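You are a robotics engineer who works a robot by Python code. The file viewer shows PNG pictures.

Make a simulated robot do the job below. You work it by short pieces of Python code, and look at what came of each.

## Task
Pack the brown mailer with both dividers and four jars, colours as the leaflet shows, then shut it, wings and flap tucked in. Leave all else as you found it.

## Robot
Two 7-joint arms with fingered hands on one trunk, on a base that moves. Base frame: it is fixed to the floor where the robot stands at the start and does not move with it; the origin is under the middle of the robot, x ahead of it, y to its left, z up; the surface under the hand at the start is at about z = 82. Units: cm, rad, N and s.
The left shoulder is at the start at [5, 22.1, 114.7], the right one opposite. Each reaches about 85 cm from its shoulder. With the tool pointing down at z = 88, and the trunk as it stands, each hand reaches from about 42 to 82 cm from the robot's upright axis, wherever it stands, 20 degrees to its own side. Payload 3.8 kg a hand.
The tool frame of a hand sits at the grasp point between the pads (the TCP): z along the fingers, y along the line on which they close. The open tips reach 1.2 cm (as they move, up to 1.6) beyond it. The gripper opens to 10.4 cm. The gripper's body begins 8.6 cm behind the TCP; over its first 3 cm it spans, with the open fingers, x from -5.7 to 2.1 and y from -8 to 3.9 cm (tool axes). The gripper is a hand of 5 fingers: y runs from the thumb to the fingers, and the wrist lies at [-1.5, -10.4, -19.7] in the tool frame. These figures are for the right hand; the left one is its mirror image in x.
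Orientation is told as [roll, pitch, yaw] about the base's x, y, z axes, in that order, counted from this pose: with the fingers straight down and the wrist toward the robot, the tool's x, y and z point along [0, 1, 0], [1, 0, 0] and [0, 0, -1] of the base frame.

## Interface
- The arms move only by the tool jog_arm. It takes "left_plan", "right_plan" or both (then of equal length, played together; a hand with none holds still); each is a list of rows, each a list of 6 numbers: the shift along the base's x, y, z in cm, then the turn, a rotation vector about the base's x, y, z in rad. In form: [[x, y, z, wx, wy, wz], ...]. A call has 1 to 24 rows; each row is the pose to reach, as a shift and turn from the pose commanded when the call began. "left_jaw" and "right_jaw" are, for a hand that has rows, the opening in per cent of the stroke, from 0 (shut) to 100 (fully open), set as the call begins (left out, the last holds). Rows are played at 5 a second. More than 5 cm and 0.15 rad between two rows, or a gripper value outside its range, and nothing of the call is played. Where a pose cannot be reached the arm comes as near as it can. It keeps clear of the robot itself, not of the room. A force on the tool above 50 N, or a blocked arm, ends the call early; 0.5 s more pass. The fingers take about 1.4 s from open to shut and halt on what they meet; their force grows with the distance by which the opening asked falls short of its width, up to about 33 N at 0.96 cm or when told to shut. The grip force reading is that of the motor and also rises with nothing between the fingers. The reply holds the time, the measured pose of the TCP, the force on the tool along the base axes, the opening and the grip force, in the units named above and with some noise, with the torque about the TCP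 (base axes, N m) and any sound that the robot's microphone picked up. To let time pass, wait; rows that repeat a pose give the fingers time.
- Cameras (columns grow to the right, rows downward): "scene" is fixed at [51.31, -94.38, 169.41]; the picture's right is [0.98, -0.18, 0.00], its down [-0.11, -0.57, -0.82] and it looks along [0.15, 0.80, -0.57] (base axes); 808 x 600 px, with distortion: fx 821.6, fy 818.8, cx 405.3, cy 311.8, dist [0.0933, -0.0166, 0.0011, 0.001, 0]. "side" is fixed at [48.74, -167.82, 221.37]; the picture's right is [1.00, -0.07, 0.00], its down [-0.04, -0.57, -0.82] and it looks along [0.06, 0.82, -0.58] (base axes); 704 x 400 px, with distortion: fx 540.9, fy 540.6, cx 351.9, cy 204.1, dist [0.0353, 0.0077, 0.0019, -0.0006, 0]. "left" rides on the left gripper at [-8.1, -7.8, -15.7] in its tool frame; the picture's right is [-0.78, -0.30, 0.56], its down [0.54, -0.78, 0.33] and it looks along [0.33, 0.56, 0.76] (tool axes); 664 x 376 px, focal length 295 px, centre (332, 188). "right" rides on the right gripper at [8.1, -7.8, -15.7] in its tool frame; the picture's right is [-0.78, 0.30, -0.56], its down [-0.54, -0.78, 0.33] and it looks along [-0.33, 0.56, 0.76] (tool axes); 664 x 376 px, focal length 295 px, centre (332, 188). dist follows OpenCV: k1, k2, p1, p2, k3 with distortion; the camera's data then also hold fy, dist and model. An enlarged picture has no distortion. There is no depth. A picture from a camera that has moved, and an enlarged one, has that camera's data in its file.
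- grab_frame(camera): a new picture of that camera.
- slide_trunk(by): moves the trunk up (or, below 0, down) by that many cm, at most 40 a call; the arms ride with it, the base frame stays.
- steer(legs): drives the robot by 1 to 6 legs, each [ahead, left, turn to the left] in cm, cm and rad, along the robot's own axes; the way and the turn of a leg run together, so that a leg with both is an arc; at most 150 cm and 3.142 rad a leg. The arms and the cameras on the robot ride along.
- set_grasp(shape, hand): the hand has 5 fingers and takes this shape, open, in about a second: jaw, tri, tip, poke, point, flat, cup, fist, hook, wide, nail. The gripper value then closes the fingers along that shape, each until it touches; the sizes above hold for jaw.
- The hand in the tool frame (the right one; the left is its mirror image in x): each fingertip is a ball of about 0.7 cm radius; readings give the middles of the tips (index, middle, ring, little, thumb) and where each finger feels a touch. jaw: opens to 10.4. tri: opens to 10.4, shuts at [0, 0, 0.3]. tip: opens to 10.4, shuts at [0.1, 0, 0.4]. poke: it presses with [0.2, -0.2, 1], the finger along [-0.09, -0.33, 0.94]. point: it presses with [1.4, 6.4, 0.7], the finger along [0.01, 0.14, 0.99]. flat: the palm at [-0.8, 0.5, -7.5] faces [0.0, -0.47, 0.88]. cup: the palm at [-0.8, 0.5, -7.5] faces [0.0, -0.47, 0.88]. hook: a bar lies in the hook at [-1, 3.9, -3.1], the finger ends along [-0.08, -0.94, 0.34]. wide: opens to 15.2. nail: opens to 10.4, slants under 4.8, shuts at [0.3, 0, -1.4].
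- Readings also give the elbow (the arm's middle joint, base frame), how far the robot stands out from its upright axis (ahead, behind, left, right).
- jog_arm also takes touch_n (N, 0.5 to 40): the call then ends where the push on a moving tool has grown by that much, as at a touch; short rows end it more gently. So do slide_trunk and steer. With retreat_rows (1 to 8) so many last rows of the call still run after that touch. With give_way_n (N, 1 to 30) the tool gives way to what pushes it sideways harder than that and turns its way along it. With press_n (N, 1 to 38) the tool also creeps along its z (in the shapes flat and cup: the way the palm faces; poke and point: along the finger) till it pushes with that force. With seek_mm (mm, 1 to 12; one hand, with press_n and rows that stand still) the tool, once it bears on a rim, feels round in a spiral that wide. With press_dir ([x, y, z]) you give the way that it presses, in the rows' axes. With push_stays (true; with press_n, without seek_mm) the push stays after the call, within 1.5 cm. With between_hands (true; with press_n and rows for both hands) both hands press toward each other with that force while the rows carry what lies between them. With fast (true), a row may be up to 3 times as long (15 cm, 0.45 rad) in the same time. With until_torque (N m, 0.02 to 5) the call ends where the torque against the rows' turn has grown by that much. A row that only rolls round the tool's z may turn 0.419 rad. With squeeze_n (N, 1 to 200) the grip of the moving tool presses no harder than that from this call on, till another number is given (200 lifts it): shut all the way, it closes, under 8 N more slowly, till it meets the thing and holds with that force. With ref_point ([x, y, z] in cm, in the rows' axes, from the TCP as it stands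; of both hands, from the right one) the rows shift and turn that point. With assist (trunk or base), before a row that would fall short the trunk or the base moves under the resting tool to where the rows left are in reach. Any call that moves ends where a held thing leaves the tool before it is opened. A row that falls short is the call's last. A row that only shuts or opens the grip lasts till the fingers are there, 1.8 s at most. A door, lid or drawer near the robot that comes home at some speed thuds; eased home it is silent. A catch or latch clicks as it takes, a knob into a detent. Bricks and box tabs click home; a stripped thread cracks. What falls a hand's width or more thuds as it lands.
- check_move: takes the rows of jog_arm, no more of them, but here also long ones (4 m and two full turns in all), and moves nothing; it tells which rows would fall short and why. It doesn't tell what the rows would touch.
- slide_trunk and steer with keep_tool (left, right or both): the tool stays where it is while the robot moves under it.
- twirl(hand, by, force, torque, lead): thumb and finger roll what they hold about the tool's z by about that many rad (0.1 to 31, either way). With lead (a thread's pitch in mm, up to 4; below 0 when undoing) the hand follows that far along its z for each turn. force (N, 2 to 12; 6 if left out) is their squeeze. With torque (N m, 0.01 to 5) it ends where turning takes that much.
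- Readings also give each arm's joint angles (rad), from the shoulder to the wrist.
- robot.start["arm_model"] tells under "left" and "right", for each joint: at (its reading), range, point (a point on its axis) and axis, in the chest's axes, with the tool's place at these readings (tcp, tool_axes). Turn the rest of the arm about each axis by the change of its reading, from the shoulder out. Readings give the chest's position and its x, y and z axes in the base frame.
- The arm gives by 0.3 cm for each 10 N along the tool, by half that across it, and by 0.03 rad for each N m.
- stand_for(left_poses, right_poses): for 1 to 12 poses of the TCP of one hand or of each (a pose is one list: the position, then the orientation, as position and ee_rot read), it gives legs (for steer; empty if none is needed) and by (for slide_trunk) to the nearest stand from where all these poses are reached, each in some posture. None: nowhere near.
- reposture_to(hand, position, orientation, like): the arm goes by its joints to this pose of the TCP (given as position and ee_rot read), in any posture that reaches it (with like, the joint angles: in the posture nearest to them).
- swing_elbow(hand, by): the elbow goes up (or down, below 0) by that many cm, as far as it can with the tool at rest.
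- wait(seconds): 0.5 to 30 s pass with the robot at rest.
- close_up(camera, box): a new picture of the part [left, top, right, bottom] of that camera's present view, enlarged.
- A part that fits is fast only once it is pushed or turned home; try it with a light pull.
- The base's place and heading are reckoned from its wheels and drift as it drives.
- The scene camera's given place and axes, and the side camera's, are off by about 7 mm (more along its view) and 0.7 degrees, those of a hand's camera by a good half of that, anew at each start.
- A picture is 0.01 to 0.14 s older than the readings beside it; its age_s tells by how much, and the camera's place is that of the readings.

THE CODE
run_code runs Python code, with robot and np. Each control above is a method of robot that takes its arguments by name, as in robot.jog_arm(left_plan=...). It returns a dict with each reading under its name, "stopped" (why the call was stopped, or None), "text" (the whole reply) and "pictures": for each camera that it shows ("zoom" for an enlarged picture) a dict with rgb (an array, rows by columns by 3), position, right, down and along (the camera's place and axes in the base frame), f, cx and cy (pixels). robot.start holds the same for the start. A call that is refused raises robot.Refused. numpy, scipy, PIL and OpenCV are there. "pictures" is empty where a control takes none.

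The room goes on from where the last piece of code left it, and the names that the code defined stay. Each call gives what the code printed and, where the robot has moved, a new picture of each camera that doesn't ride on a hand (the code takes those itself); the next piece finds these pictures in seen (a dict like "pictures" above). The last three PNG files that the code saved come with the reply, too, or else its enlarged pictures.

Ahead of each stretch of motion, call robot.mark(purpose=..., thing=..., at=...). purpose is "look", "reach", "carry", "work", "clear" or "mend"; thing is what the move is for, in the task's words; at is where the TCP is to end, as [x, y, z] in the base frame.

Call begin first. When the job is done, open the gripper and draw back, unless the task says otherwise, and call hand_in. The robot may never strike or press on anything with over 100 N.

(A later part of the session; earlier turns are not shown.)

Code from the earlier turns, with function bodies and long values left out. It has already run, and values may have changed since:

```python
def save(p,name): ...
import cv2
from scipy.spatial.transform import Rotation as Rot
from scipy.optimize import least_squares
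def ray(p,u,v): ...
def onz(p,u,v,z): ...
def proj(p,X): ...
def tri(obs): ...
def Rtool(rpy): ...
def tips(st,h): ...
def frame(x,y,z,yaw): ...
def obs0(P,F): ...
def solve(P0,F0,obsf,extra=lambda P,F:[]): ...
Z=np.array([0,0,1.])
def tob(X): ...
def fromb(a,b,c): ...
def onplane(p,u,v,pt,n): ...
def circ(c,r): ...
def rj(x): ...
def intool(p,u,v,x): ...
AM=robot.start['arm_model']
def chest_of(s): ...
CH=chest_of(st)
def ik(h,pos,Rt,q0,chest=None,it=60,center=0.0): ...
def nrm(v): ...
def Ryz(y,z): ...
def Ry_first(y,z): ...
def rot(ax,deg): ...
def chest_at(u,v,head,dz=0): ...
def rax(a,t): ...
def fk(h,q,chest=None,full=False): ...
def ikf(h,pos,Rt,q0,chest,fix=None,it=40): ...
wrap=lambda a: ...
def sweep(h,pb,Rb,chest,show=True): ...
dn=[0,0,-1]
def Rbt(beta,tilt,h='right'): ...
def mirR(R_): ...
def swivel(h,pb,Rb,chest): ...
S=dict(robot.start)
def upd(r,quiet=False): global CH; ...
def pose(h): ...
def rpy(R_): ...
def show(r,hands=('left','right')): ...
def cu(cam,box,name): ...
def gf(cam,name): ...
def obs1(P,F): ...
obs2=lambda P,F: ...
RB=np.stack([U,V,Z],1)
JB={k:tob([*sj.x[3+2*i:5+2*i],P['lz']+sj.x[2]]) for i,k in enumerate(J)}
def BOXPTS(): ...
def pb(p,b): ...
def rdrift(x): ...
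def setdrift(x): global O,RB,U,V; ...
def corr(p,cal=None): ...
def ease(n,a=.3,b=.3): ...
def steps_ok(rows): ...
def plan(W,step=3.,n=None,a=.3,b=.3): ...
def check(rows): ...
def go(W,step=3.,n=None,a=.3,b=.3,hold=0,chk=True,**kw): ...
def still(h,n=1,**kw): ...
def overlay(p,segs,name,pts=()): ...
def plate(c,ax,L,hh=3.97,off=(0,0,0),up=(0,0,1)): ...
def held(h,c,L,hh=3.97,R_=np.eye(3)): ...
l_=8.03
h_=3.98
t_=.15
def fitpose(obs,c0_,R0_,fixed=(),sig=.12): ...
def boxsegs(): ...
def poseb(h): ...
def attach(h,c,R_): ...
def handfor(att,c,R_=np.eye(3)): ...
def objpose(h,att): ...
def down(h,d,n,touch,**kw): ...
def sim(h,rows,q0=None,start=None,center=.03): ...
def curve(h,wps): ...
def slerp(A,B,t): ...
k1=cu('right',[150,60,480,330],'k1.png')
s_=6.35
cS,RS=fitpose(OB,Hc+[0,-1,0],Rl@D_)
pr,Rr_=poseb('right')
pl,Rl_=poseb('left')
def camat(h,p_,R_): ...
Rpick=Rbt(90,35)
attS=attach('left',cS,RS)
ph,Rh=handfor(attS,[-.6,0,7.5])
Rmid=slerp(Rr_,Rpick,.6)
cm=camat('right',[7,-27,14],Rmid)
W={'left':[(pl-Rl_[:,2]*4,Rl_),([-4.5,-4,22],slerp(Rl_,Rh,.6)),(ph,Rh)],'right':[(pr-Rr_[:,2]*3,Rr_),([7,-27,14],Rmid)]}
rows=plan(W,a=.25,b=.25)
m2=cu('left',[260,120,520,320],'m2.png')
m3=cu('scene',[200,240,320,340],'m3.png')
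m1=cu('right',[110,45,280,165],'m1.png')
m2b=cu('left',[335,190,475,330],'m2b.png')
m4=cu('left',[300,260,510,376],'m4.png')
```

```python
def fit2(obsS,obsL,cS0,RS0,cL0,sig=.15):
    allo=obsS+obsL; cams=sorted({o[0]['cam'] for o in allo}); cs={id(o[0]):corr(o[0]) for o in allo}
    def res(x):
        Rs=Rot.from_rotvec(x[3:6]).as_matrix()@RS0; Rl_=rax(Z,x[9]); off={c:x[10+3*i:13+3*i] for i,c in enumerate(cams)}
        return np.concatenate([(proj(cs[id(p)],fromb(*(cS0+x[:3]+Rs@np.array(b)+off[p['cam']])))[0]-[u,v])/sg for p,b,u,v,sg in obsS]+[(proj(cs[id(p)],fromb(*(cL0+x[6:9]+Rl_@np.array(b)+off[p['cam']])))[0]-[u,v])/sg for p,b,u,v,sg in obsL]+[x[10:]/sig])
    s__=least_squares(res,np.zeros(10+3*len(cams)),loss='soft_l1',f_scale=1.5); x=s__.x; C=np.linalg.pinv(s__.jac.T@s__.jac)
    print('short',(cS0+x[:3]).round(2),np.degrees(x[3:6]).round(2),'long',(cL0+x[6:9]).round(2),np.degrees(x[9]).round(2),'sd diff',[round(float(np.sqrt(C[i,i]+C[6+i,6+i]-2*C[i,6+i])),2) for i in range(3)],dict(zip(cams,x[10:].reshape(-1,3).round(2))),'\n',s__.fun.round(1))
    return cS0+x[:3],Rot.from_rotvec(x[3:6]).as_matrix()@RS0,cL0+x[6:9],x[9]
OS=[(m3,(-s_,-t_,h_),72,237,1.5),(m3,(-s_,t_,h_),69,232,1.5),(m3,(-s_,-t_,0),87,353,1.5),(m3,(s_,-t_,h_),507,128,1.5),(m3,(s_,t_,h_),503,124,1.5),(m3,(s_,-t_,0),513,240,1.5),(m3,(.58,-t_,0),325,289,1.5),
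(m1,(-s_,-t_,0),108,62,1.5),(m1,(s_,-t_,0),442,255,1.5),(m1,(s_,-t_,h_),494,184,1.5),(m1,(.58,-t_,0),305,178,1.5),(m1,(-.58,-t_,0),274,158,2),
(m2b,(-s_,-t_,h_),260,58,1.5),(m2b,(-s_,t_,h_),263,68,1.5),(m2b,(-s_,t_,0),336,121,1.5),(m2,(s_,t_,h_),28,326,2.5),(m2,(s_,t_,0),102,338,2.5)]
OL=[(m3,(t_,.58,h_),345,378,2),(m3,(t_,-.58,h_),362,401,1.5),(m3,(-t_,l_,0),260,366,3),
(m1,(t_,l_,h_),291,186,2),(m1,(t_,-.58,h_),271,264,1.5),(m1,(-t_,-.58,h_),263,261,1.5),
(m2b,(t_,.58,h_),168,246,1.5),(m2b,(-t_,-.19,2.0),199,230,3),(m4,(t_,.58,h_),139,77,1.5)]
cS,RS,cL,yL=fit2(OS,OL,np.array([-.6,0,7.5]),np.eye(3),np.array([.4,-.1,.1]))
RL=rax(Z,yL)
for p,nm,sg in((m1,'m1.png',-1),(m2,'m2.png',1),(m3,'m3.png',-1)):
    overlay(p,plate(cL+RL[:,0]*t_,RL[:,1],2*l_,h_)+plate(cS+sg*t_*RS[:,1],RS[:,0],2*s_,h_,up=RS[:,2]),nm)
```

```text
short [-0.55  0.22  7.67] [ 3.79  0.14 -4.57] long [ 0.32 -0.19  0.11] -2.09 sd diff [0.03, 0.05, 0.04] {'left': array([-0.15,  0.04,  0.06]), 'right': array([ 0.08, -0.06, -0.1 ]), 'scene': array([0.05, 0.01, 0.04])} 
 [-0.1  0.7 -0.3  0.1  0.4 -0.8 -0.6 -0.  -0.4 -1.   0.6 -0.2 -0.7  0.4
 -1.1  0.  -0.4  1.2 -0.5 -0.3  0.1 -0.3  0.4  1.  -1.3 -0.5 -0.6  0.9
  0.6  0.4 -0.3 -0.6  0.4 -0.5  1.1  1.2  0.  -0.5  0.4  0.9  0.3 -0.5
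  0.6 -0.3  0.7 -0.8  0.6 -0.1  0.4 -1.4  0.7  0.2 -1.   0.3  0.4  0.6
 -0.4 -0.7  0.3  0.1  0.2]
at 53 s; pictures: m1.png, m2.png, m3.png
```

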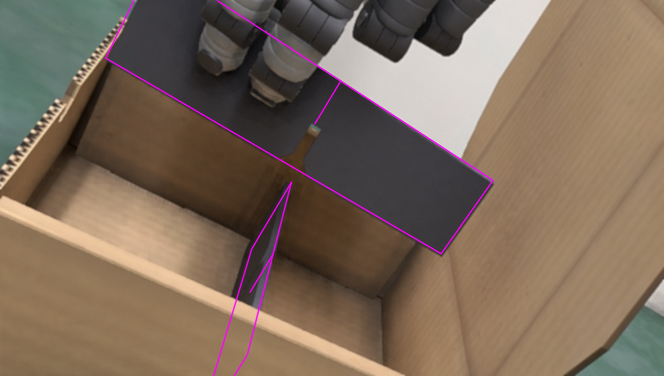

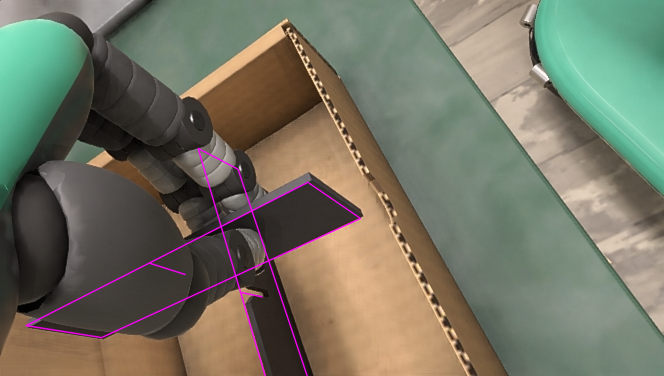

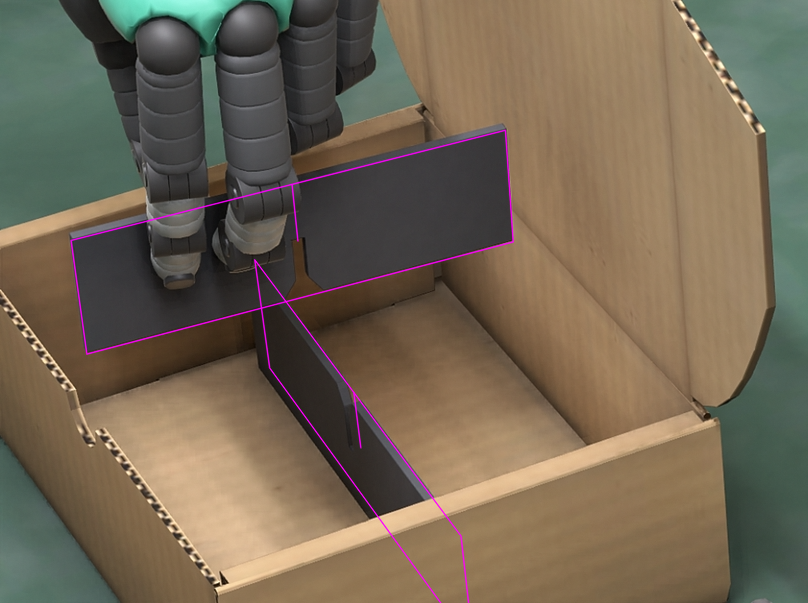

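```python
attS=attach('left',cS,RS)
go({'left':[handfor(attS,cL+[0,0,6]),handfor(attS,cL+[0,0,4.3])]},n=6,hold=1)
c_,R_=objpose('left',attS); print(c_.round(2),np.degrees(Rot.from_matrix(R_).as_rotvec()).round(2))
m1=cu('right',[120,70,260,165],'m1.png')
m2=cu('left',[260,150,500,330],'m2.png')
m3=cu('scene',[200,255,300,335],'m3.png')
```

```text
t 54.5 stopped: None {'left_touch': [[-0.96, 0.04, 0.32], [0.92, 0.03, 0.4], None, None, [-0.01, -0.35, 0.27]], "left joints allow a turn about the tool's z of": [2.094, -2.793]}
  left [-2.42 -0.2   7.36] y [ 0.081 -0.995  0.063] z [ 0.003 -0.063 -0.998] F [0.1 0.4 0.5] gap 0.02 grip 11.8 q [ 0.69  0.59 -0.56  1.54  1.42 -1.48 -1.08] elb [-33.  21.  21.]
[ 0.35 -0.15  4.31] [0.4  0.08 0.18]
at 55 s; pictures: scene, side, m1.png, m2.png, m3.png
```

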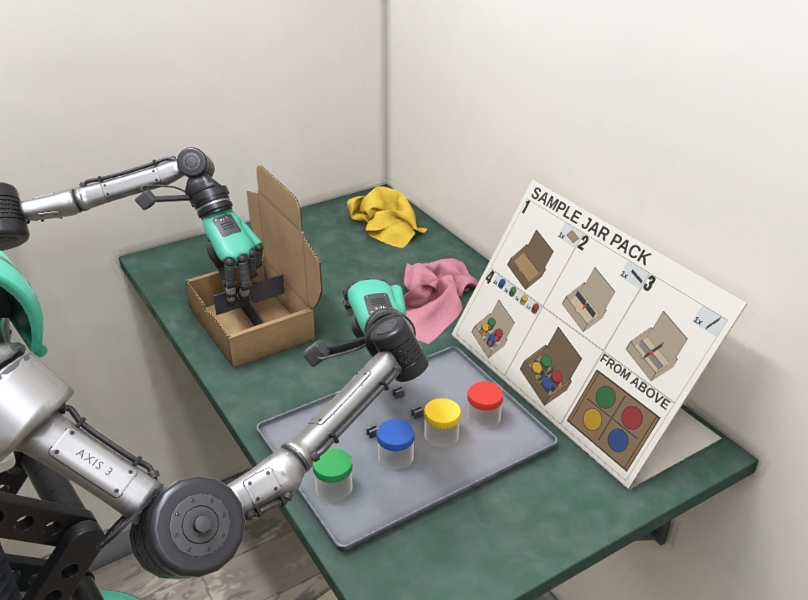

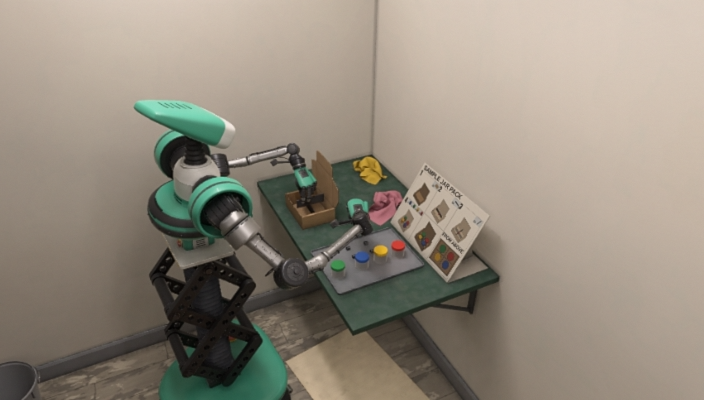

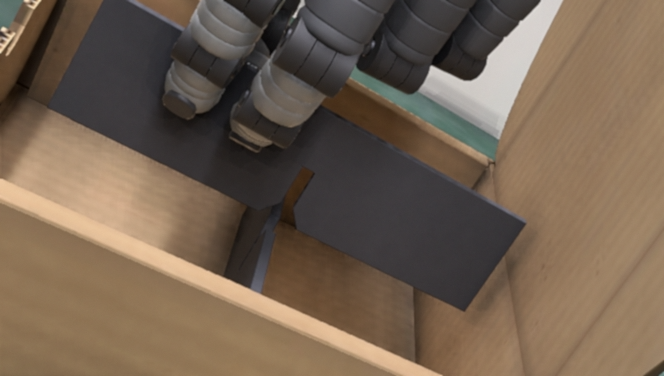

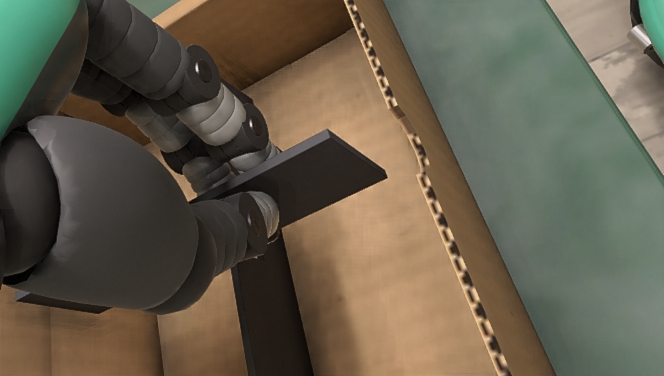

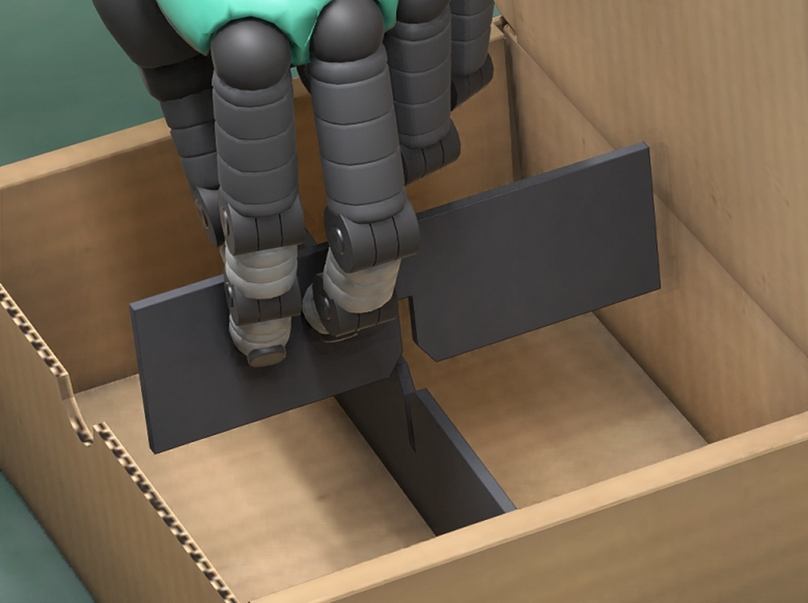

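```python
OS=[(m3,(-s_,-t_,h_),133,309,1.5),(m3,(-s_,t_,h_),129,303,1.5),(m3,(-s_,-t_,0),154,453,1.5),(m3,(s_,-t_,h_),649,147,1.5),(m3,(s_,t_,h_),645,142,1.5),(m3,(s_,-t_,0),661,288,1.5),(m3,(.58,-t_,0),437,361,1.5),
(m1,(-s_,-t_,0),48,106,1.5),(m1,(s_,-t_,0),465,311,1.5),(m1,(s_,-t_,h_),526,224,1.5),(m1,(.58,-t_,0),297,229,1.5),(m1,(-.58,-t_,0),258,208,2),
(m2,(-s_,-t_,h_),328,129,1.5),(m2,(-s_,t_,h_),330,137,1.5),(m2,(-s_,t_,0),388,177,1.5),(m2,(s_,t_,h_),18,302,2.5),(m2,(s_,t_,0),99,313,2.5)]
OL=[(m3,(t_,.58,h_),407,363,1.5),(m3,(t_,-.58,h_),426,388,1.5),(m3,(-t_,-.58,h_),416,392,1.5),
(m1,(t_,-.58,h_),274,231,2),(m1,(-t_,-.58,h_),265,227,2),(m2,(t_,.58,h_),231,265,3)]
cS2,RS2,cL2,yL2=fit2(OS,OL,c_,R_,cL)
```

```text
short [ 0.35 -0.14  4.33] [-0.06  0.32  0.15] long [ 0.27 -0.27  0.15] -1.44 sd diff [0.04, 0.1, 0.07] {'left': array([-0.18,  0.08, -0.04]), 'right': array([ 0.1 , -0.06, -0.04]), 'scene': array([ 0.05, -0.02,  0.08])} 
 [ 0.7 -0.  -0.1 -0.3  0.8  0.   0.2  0.4 -0.9 -0.3  0.3  0.4 -0.4  0.5
 -0.2  0.1 -0.5 -0.5  0.2 -1.4 -0.4 -0.6  0.4  0.8 -0.9 -0.4 -0.1  0.6
  0.6  0.7 -0.6 -1.   0.7 -0.2  0.1  0.   0.2 -0.1 -1.3 -0.3  0.6  0.9
  0.1  0.5  0.3 -0.8 -1.2  0.5 -0.3  0.7 -0.4 -0.3  0.3 -0.1  0.6]
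at 55 s; pictures: none, as the robot has not moved
```

```python
robot.mark(purpose='work',thing='short divider',at=fromb(-2.5,-.3,3.1).tolist())
zs=np.r_[np.linspace(.4,1.6,4),np.linspace(1.9,4.0,9),4.12,4.24,4.36]
rows=[list(RB@np.array([-.06,-.08,0])+[0,0,-z_])+[0,0,0] for z_ in zs]
r=upd(robot.jog_arm(left_plan=rows,touch_n=3),True); show(r,('left',))
c_,R_=objpose('left',attS); print(c_.round(2),np.degrees(Rot.from_matrix(R_).as_rotvec()).round(2),S['left_wrist_torque'])
m1=cu('right',[120,70,260,165],'m1.png')
m2=cu('left',[260,150,500,330],'m2.png')
m3=cu('scene',[200,265,300,345],'m3.png')
```

```text
t 58.2 stopped: None {'left_touch': [[-0.9, -0.06, 0.37], [0.81, 0.12, 0.38], None, None, [-0.05, -0.28, 0.35]], "left joints allow a turn about the tool's z of": [2.094, -2.967]}
  left [-2.51 -0.3   3.12] y [ 0.081 -0.995  0.064] z [ 0.004 -0.064 -0.998] F [0.2 0.1 2.9] gap 0.02 grip 11.7 q [ 0.64  0.57 -0.58  1.47  1.4  -1.42 -1.16] elb [-33.  20.  20.]
[ 0.27 -0.25  0.08] [0.35 0.02 0.19] [0.0, 0.04, 0.02]
at 58 s; pictures: scene, side, m1.png, m2.png, m3.png
```

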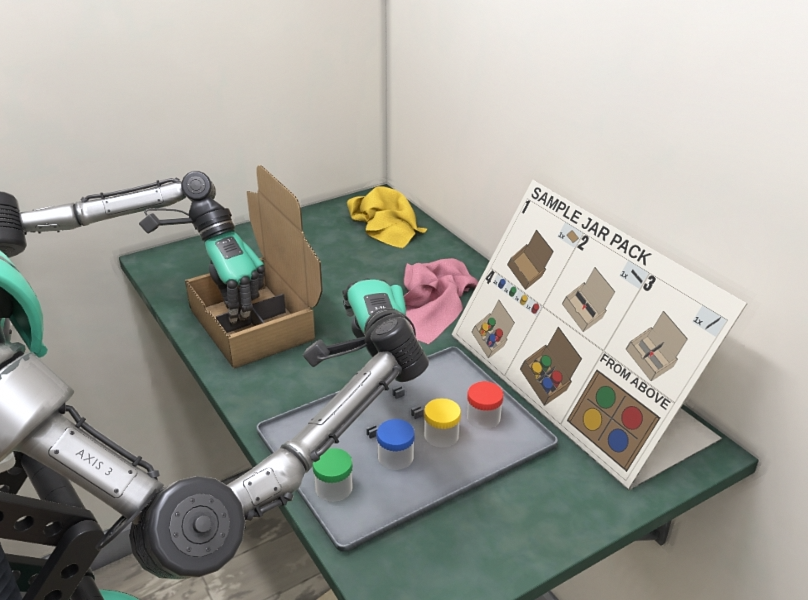

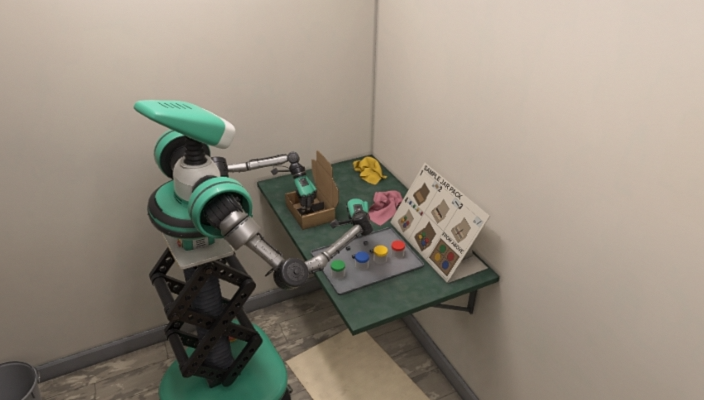

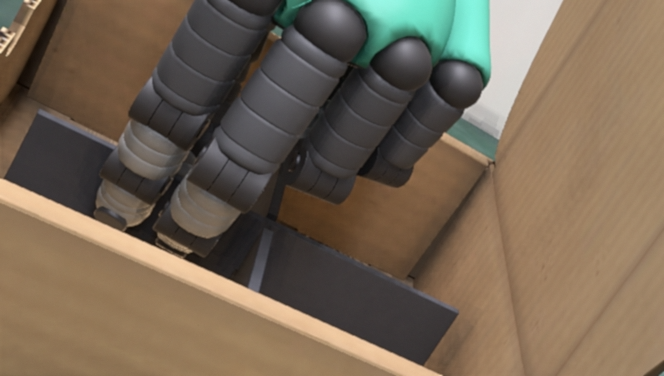

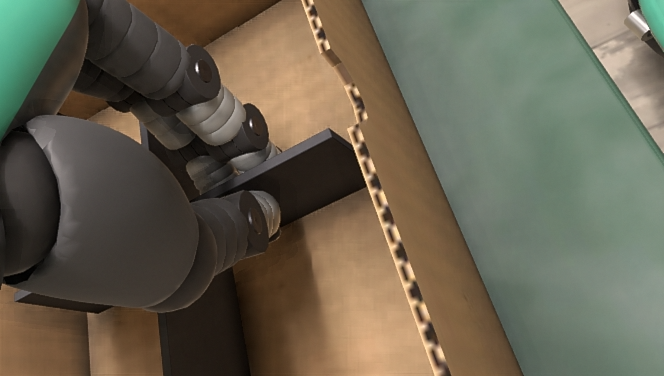

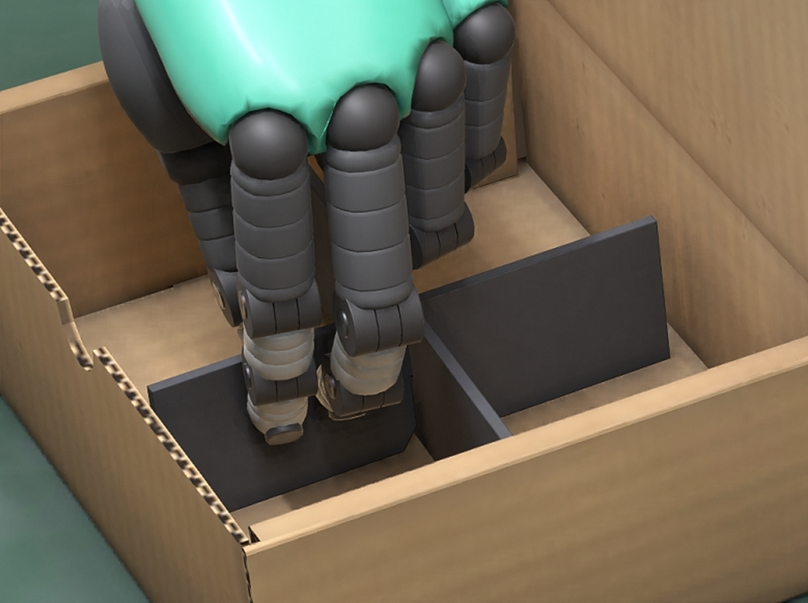

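```python
robot.mark(purpose='clear',thing='short divider',at=fromb(-1.5,17.5,22).tolist())
r=still('left',1,left_jaw=20)
r=upd(robot.set_grasp(shape='tip',hand='right'),True); print(S['right_fingertips'],S['right_finger_gap'])
pl,Rl_=poseb('left')
Rwait=Ry_first([.93,-.37,.05],dn)
cm=camat('left',[-1.5,17.5,22],Rwait); print(proj(cm,[fromb(a_,b_,5) for a_ in(-7,7) for b_ in(-9,9)]).round(0).tolist())
Rred=Rbt(95,32)
GJ=lambda k,R_,dz=-.5: JB[k]+[0,0,dz]-R_@np.array([.05,0,.35])
W={'left':[(pl+[0,0,5],Rl_),([-3,8,16],slerp(Rl_,Rwait,.4)),([-1.5,17.5,22],Rwait)],'right':[(GJ('red',Rred)+[-1.5,0,5.5],Rred)]}
rows=plan(W)
for h in rows:
    o=sim(h,rows[h]); print('  ',h,len(o),o[-1][0].round(2),'elb',o[-1][1].round(0),'wr',o[-1][2].round(0),'maxv',max(x[1][1] for x in o),'err',round(max(x[3] for x in o),3))
print(check(rows))
```

```text
t 59.9 stopped: None {'left_mean force': [-0.02, -0.17, 0.96], 'right_mean force': [-0.16, 0.0, -0.02], "left joints allow a turn about the tool's z of": [2.094, -2.967]}
  left [-2.63 -0.34  2.99] y [ 0.08  -0.995  0.063] z [ 0.002 -0.063 -0.998] F [ 0.4 -0.4  1.1] gap 1.86 grip 0.1 q [ 0.64  0.56 -0.58  1.47  1.4  -1.41 -1.16] elb [-33.  20.  20.]
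[[0.13, 5.78, 0.27], [-0.88, -0.3, -4.52], [-2.55, -0.68, -5.64], [-3.64, -0.89, -6.17], [0.02, -5.84, 0.12]] 9.32
[[674.0, 94.0], [530.0, 253.0], [517.0, 59.0], [418.0, 178.0]]
   left 19 [ 0.64  1.18 -0.36  1.9   1.33 -1.21  0.  ] elb [-42.  32.  31.] wr [-12.  23.  41.] maxv 32.09 err 0.0
   right 19 [ 0.96  0.62 -0.52  0.96  1.49 -1.22 -1.85] elb [-22. -53.  26.] wr [ 11. -52.  28.] maxv -53.21 err 0.0
True
at 61 s; pictures: scene, side
```

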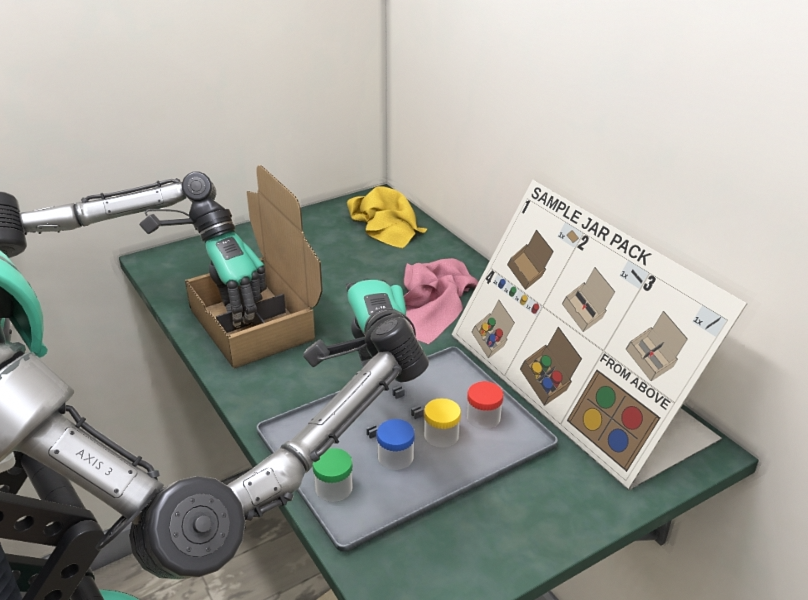

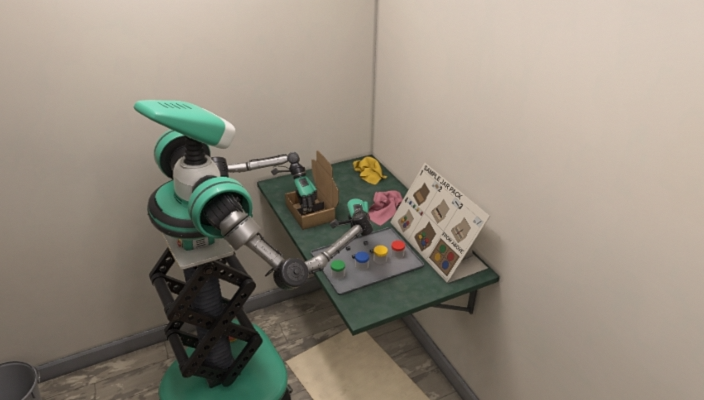

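```python
def swing_sim(h,q,dz):
    q=np.array(q,float); p0,R0_,pts,_=fk(h,q,CH,True); zt=pts[3][2]+dz; rg=np.array(AM[h]['range'])
    for k in range(200):
        p,Rc,pts,axs=fk(h,q,CH,True)
        e=np.r_[(p0-p)/30,cv2.Rodrigues(R0_@Rc.T)[0].ravel()]
        Jm=np.c_[np.cross(axs,p-pts)/30,axs].T; nv=np.linalg.svd(Jm)[2][-1]
        g=(np.cross(axs[:3],pts[3]-pts[:3])[:,2])@nv[:3]
        if abs(pts[3][2]-zt)<.1 or abs(g)<.5: break
        q=q+np.linalg.pinv(Jm)@e+nv*np.clip((zt-pts[3][2])/g,-.03,.03)
    return q,tob(pts[3])
for dz in (0,-3,-4.5):
    q0,e0=swing_sim('left',S['left_joint angles'],dz)
    for tgt in ([-1.5,17.5,22],[-1,18,16]):
        rows=plan({'left':[(pl+[0,0,5],Rl_),([-3,8,13],slerp(Rl_,Rwait,.4)),(tgt,Rwait)]})
        o=sim('left',rows['left'],q0); print(dz,q0.round(2),e0,tgt,'->',o[-1][0].round(2),o[-1][1].round(0),'q6min',min(x[0][5] for x in o).round(2))
Rm_=slerp(Rl_,Rwait,.55)
rows=plan({'left':[(pl+[0,0,5],Rl_),([-3,7,13],Rm_)]}); o=sim('left',rows['left']); print(o[-1][0].round(2),o[-1][1],o[-1][2])
for dz in(-4,-6,-8,-10): print(dz,*[x.round(2) for x in swing_sim('left',o[-1][0],dz)])
```

```text
0 [ 0.64  0.56 -0.58  1.47  1.4  -1.41 -1.16] [-33.56  20.42  19.76] [-1.5, 17.5, 22] -> [ 0.63  1.17 -0.34  1.9   1.32 -1.22  0.  ] [-42.  32.  31.] q6min -1.45
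0 [ 0.64  0.56 -0.58  1.47  1.4  -1.41 -1.16] [-33.56  20.42  19.76] [-1, 18, 16] -> [ 0.5   1.14 -0.35  1.86  1.25 -1.1  -0.05] [-42.  31.  29.] q6min -1.45
-3 [ 0.54  0.39 -0.33  1.47  1.18 -1.58 -1.21] [-34.11  16.25  16.79] [-1.5, 17.5, 22] -> [ 0.55  1.02 -0.18  1.9   1.22 -1.34 -0.04] [-41.  30.  27.] q6min -1.6
-3 [ 0.54  0.39 -0.33  1.47  1.18 -1.58 -1.21] [-34.11  16.25  16.79] [-1, 18, 16] -> [ 0.41  0.96 -0.16  1.86  1.14 -1.24 -0.11] [-42.  29.  25.] q6min -1.6
-4.5 [ 0.51  0.25 -0.18  1.47  1.02 -1.7  -1.27] [-34.16  12.74  15.34] [-1.5, 17.5, 22] -> [ 0.52  0.92 -0.09  1.9   1.15 -1.43 -0.08] [-40.  29.  25.] q6min -1.7
-4.5 [ 0.51  0.25 -0.18  1.47  1.02 -1.7  -1.27] [-34.16  12.74  15.34] [-1, 18, 16] -> [ 0.39  0.85 -0.06  1.86  1.07 -1.34 -0.16] [-41.  27.  22.] q6min -1.7
[ 0.56  0.93 -0.45  1.87  1.36 -1.2  -0.45] [-39.13  28.29  24.73] [-9.14 16.87 32.11]
-4 [ 0.46  0.75 -0.26  1.87  1.23 -1.37 -0.5 ] [-38.94  25.09  20.75]
-6 [ 0.43  0.65 -0.17  1.87  1.15 -1.46 -0.53] [-38.66  22.9   18.8 ]
-8 [ 0.41  0.51 -0.07  1.87  1.05 -1.57 -0.59] [-38.12  19.85  16.75]
-10 [ 0.41  0.33  0.04  1.87  0.9  -1.7  -0.68] [-37.13  15.38  14.81]
at 61 s; pictures: none, as the robot has not moved
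```

```python
Rm_=slerp(Rl_,Rwait,.35)
W={'left':[(pl+[0,0,5],Rl_),([-3,3.5,11.5],Rm_)],'right':[(GJ('red',Rred)+[-1.5,0,5.5],Rred)]}
rows=plan(W); o=sim('left',rows['left']); print(o[-1][0].round(2),o[-1][1],o[-1][2])
assert o[-1][1][1]<26.5
robot.mark(purpose='reach',thing='red jar',at=fromb(*GJ('red',Rred)).tolist())
go(W,right_jaw=74)
for dz in(-6,-8,-9,-10):
    q0,e0=swing_sim('left',S['left_joint angles'],dz)
    o=sim('left',plan({'left':[([-1,18,17],Rwait)]})['left'],q0); print(dz,q0.round(2),e0,o[-1][0].round(2),o[-1][1])
k1=cu('right',[170,110,480,340],'k1.png')
def circsegs(c,r,n=24):
    t=np.linspace(0,2*np.pi,n+1); pts=np.array(c)+r*np.c_[np.cos(t),np.sin(t),0*t]; return list(zip(pts[:-1],pts[1:]))
overlay(k1,sum([circsegs(JB[k],2.63) for k in('red','yellow')],[]),'k1.png',tips(S,'right'))
print(S['right_fingertips'])
k2=cu('scene',[420,320,560,440],'k2.png')
```

```text
[ 0.64  0.84 -0.55  1.79  1.42 -1.26 -0.65] [-36.73  26.56  23.82] [-6.83 14.53 30.58]
Traceback (most recent call last):
  File "code55", line 5, in <module>
    assert o[-1][1][1]<26.5
           ^^^^^^^^^^^^^^^^
AssertionError
at 61 s; pictures: none, as the robot has not moved
```

```python
Rm_=slerp(Rl_,Rwait,.28)
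W={'left':[(pl+[0,0,5],Rl_),([-2.5,2,11],Rm_)],'right':[(GJ('red',Rred)+[-1.5,0,5.5],Rred)]}
rows=plan(W); o=sim('left',rows['left']); print(o[-1][0].round(2),o[-1][1],o[-1][2])
assert o[-1][1][1]<26.5
robot.mark(purpose='reach',thing='red jar',at=fromb(*GJ('red',Rred)).tolist())
go(W,right_jaw=76)
for dz in(-5,-6,-7,-8,-9):
    q0,e0=swing_sim('left',S['left_joint angles'],dz)
    o=sim('left',plan({'left':[([-1,18,17],Rwait)]})['left'],q0); print(dz,q0.round(2),e0,o[-1][0].round(2),o[-1][1])
k1=cu('right',[170,110,480,340],'k1.png')
def circsegs(c,r,n=24):
    t=np.linspace(0,2*np.pi,n+1); pts=np.array(c)+r*np.c_[np.cos(t),np.sin(t),0*t]; return list(zip(pts[:-1],pts[1:]))
overlay(k1,sum([circsegs(JB[k],2.63) for k in('red','yellow')],[]),'k1.png',tips(S,'right'))
print(S['right_fingertips'])
k2=cu('scene',[420,320,560,440],'k2.png')
k3=cu('left',[300,100,560,376],'k3.png')
```

```text
[ 0.68  0.78 -0.59  1.74  1.43 -1.29 -0.72] [-35.34  25.46  23.42] [-5.47 13.31 30.07]
t 63.8 stopped: None {"left joints allow a turn about the tool's z of": [2.443, -2.094], "right joints allow a turn about the tool's z of": [4.887, -1.571]}
  left [-2.32  1.97 10.99] y [ 0.382 -0.922  0.067] z [ 0.023 -0.063 -0.998] F [-0.3 -0.3 -0.3] gap 1.87 grip 0.1 q [ 0.61  0.7  -0.47  1.73  1.36 -1.37 -0.74] elb [-36.  24.  21.]
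  right [ 18.7  -41.09  10.51] y [-0.096  0.995 -0.002] z [ 0.527  0.049 -0.848] F [ 0.2  0.  -0.1] gap 7.71 grip 0.1 q [ 0.98  0.65 -0.59  0.96  1.54 -1.19 -1.85] elb [-22. -54.  27.]
-5 [ 0.5   0.4  -0.17  1.73  1.09 -1.64 -0.84] [-35.29  17.01  16.49] [ 0.41  0.81 -0.03  1.87  1.04 -1.4  -0.18] [-40.48  26.57  21.71]
-6 [ 0.48  0.3  -0.08  1.73  1.   -1.72 -0.89] [-35.    14.47  15.49] [ 0.41  0.73  0.02  1.87  0.99 -1.46 -0.21] [-39.86  25.04  20.29]
-7 [ 0.48  0.14  0.04  1.73  0.84 -1.83 -0.98] [-34.34  10.19  14.57] [ 0.42  0.6   0.09  1.87  0.9  -1.55 -0.28] [-38.75  22.47  18.4 ]
-8 [ 0.48  0.07  0.09  1.73  0.77 -1.87 -1.02] [-34.02   8.49  14.44] [ 0.42  0.56  0.12  1.87  0.86 -1.58 -0.31] [-38.27  21.4   17.78]
-9 [ 0.48  0.07  0.09  1.73  0.77 -1.87 -1.02] [-34.02   8.49  14.44] [ 0.42  0.56  0.12  1.87  0.86 -1.58 -0.31] [-38.27  21.4   17.78]
[[-0.07, 4.68, 0.39], [-0.9, -0.44, -4.7], [-2.45, -0.65, -5.53], [-3.62, -0.82, -6.18], [0.03, -4.81, 0.29]]
at 64 s; pictures: scene, side, k1.png, k2.png, k3.png
```

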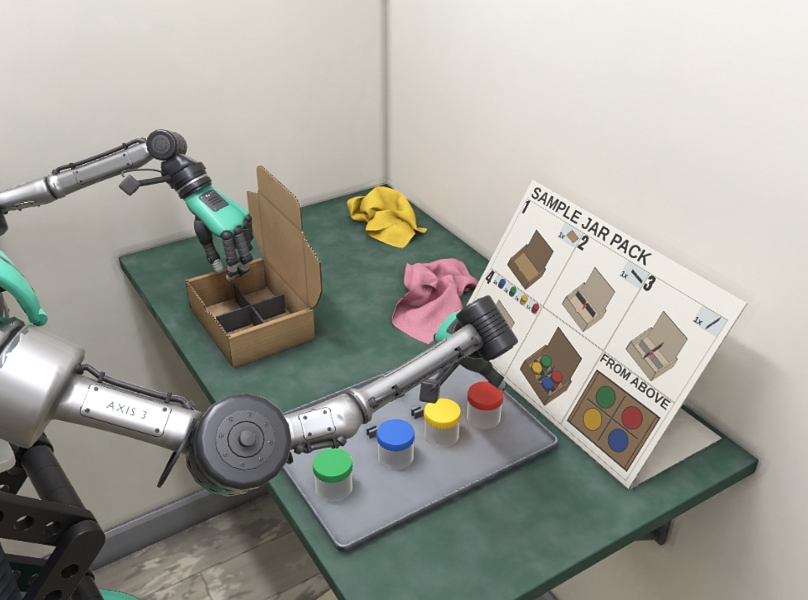

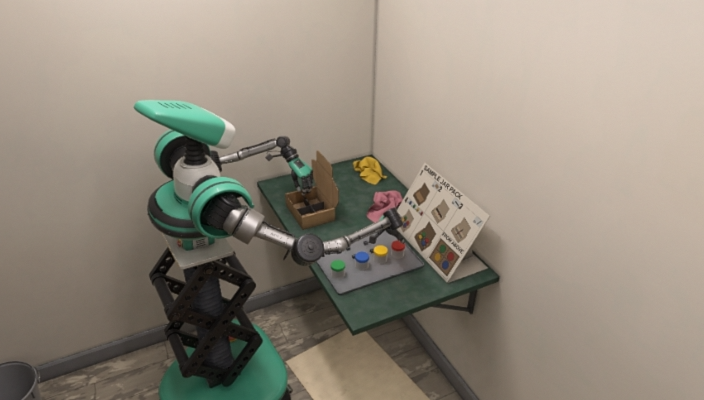

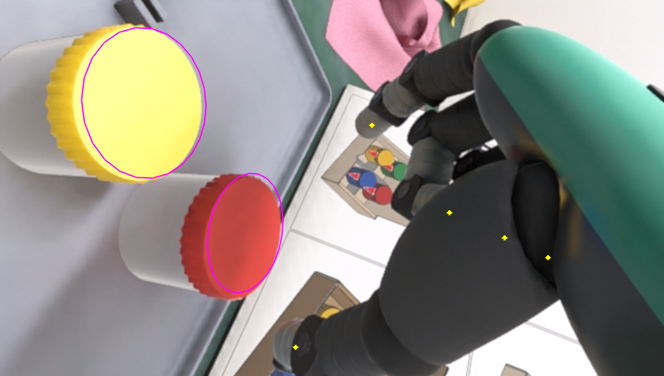

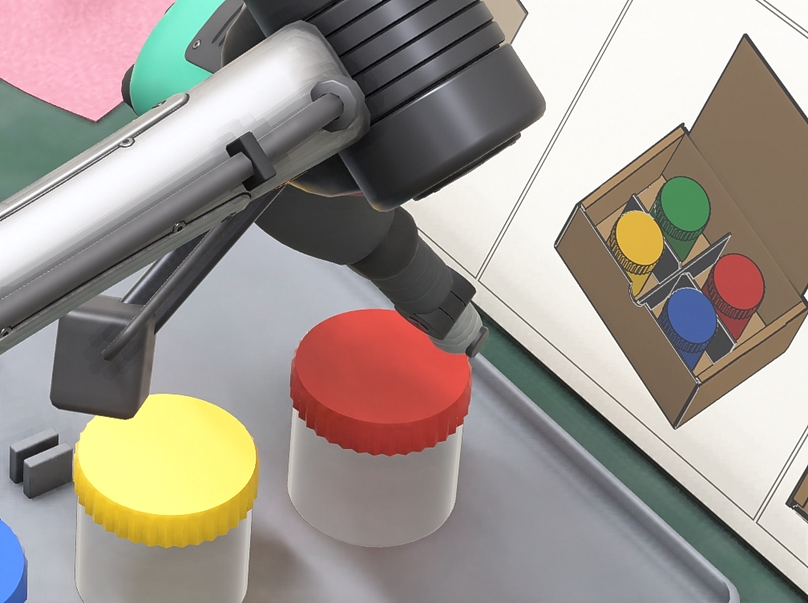

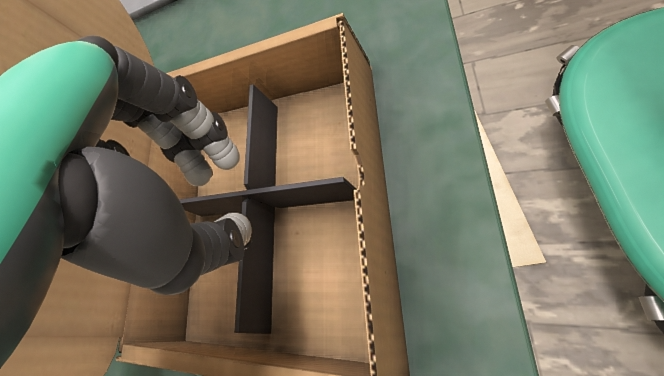

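```python
robot.mark(purpose='clear',thing='short divider',at=fromb(-1,18,17).tolist())
r=upd(robot.swing_elbow(hand='left',by=-6.5),True); show(r,('left',))
for k in JB: JB[k]=JB[k]-[.12,0,.05]
GJ=lambda k,R_,dz=-.5: JB[k]+[0,0,dz]-R_@np.array([0,0,.35])
W={'left':[([-3,9,15],slerp(Rm_,Rwait,.5)),([-1,18,17],Rwait)],'right':[(GJ('red',Rred)+[-.2,0,2.5],Rred),(GJ('red',Rred),Rred)]}
rows=plan(W); o=sim('left',rows['left']); print(o[-1][0].round(2),o[-1][1],o[-1][2])
assert o[-1][1][1]<26.5
robot.mark(purpose='reach',thing='red jar',at=fromb(*GJ('red',Rred)).tolist())
go(W)
k1=cu('right',[170,110,480,340],'k1.png')
overlay(k1,sum([circsegs(JB[k],2.63) for k in('red',)],[]),'k1.png',tips(S,'right'))
print([tob(x) for x in tips(S,'right')[[0,4]]])
k2=cu('scene',[440,350,540,440],'k2.png')
```

```text
t 65.1 stopped: None {}
  left [-2.3   2.   10.98] y [ 0.382 -0.922  0.067] z [ 0.022 -0.063 -0.998] F [ 1.2 -0.4 -0.4] gap 1.87 grip 0.1 q [ 0.48  0.29 -0.08  1.73  0.99 -1.73 -0.89] elb [-35.  14.  15.]
[ 0.41  0.73  0.02  1.87  0.98 -1.46 -0.21] [-39.81  25.    20.2 ] [-11.05  23.61  36.18]
t 68.0 stopped: None {"left joints allow a turn about the tool's z of": [2.793, -2.618], "right joints allow a turn about the tool's z of": [1.047, -0.349]}
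  left [-1.02 18.08 17.13] y [ 0.927 -0.372  0.043] z [ 0.042 -0.011 -0.999] F [ 0.2 -1.6  0.5] gap 1.87 grip 0.1 q [ 0.46  0.4   0.22  1.86  0.72 -1.7  -0.42] elb [-36.  18.  16.]
  right [ 20.23 -41.23   4.68] y [-0.082  0.997  0.001] z [ 0.526  0.044 -0.849] F [-0.1 -0.4  0.7] gap 7.71 grip 0.0 q [ 1.02  0.52 -0.59  0.69  1.54 -1.14 -2.04] elb [-21. -51.  26.]
[array([ 20.11, -36.55,   4.39]), array([ 20.75, -46.02,   4.41])]
at 68 s; pictures: scene, side, k1.png, k2.png
```

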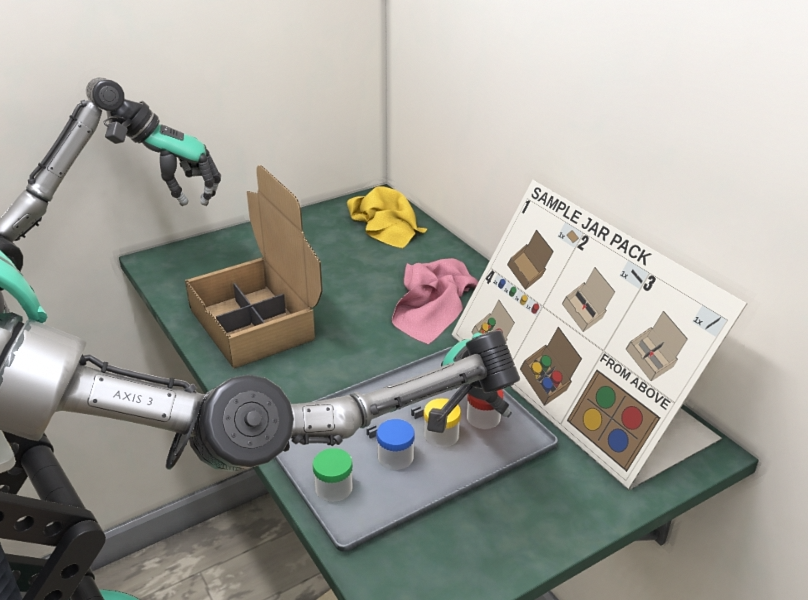

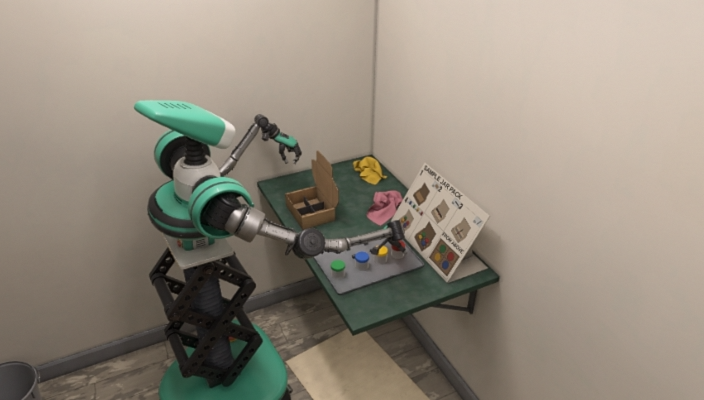

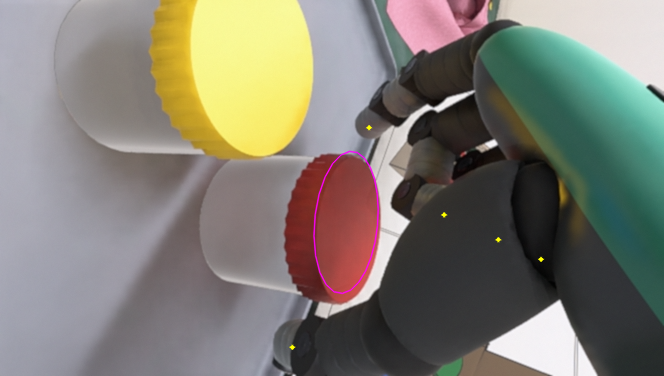

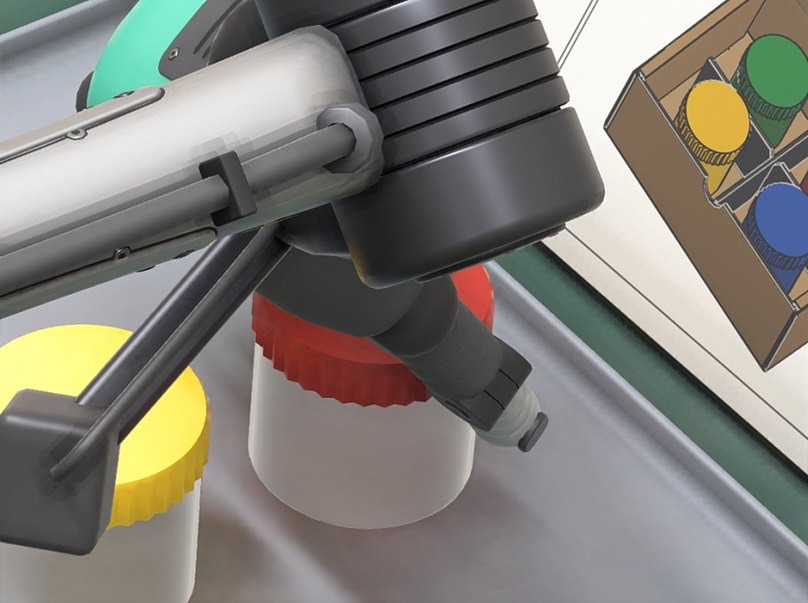

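```python
def pinch(h,shift=(0,0,0),sq=10,n=5):
    row=list(RB@np.array(shift,float))+[0,0,0]
    r=upd(robot.jog_arm(**{h+'_plan':[row]*n,h+'_jaw':0},squeeze_n=sq),True); show(r,(h,)); print(S[h+'_fingertips']); return r
r=pinch('right',(-.08,-.1,.15))
k1=cu('right',[230,130,420,310],'k1.png')
overlay(k1,sum([circsegs(JB[k],2.63) for k in('red',)],[]),'k1o.png',tips(S,'right'))
k2=cu('scene',[440,350,540,440],'k2.png')
```

```text
t 69.4 stopped: None {'left_mean force': [-0.02, 0.0, -0.07], 'right_mean force': [0.13, -0.23, 0.1], 'right_touch': [[-0.04, 2.52, 0.4], None, None, None, [-0.06, -2.85, 0.29]], "right joints allow a turn about the tool's z of": [1.047, -0.349]}
  right [ 20.08 -41.39   5.05] y [-0.082  0.997 -0.001] z [ 0.526  0.042 -0.849] F [-0.1  0.2 -0.3] gap 4.97 grip 9.6 q [ 1.01  0.54 -0.58  0.71  1.54 -1.14 -2.03] elb [-21. -51.  26.]
[[-0.02, 2.99, 0.38], [-0.93, -0.4, -4.81], [-2.49, -0.66, -5.6], [-3.62, -0.82, -6.18], [-0.02, -3.49, 0.28]]
at 69 s; pictures: scene, side, k1.png, k1o.png, k2.png
```

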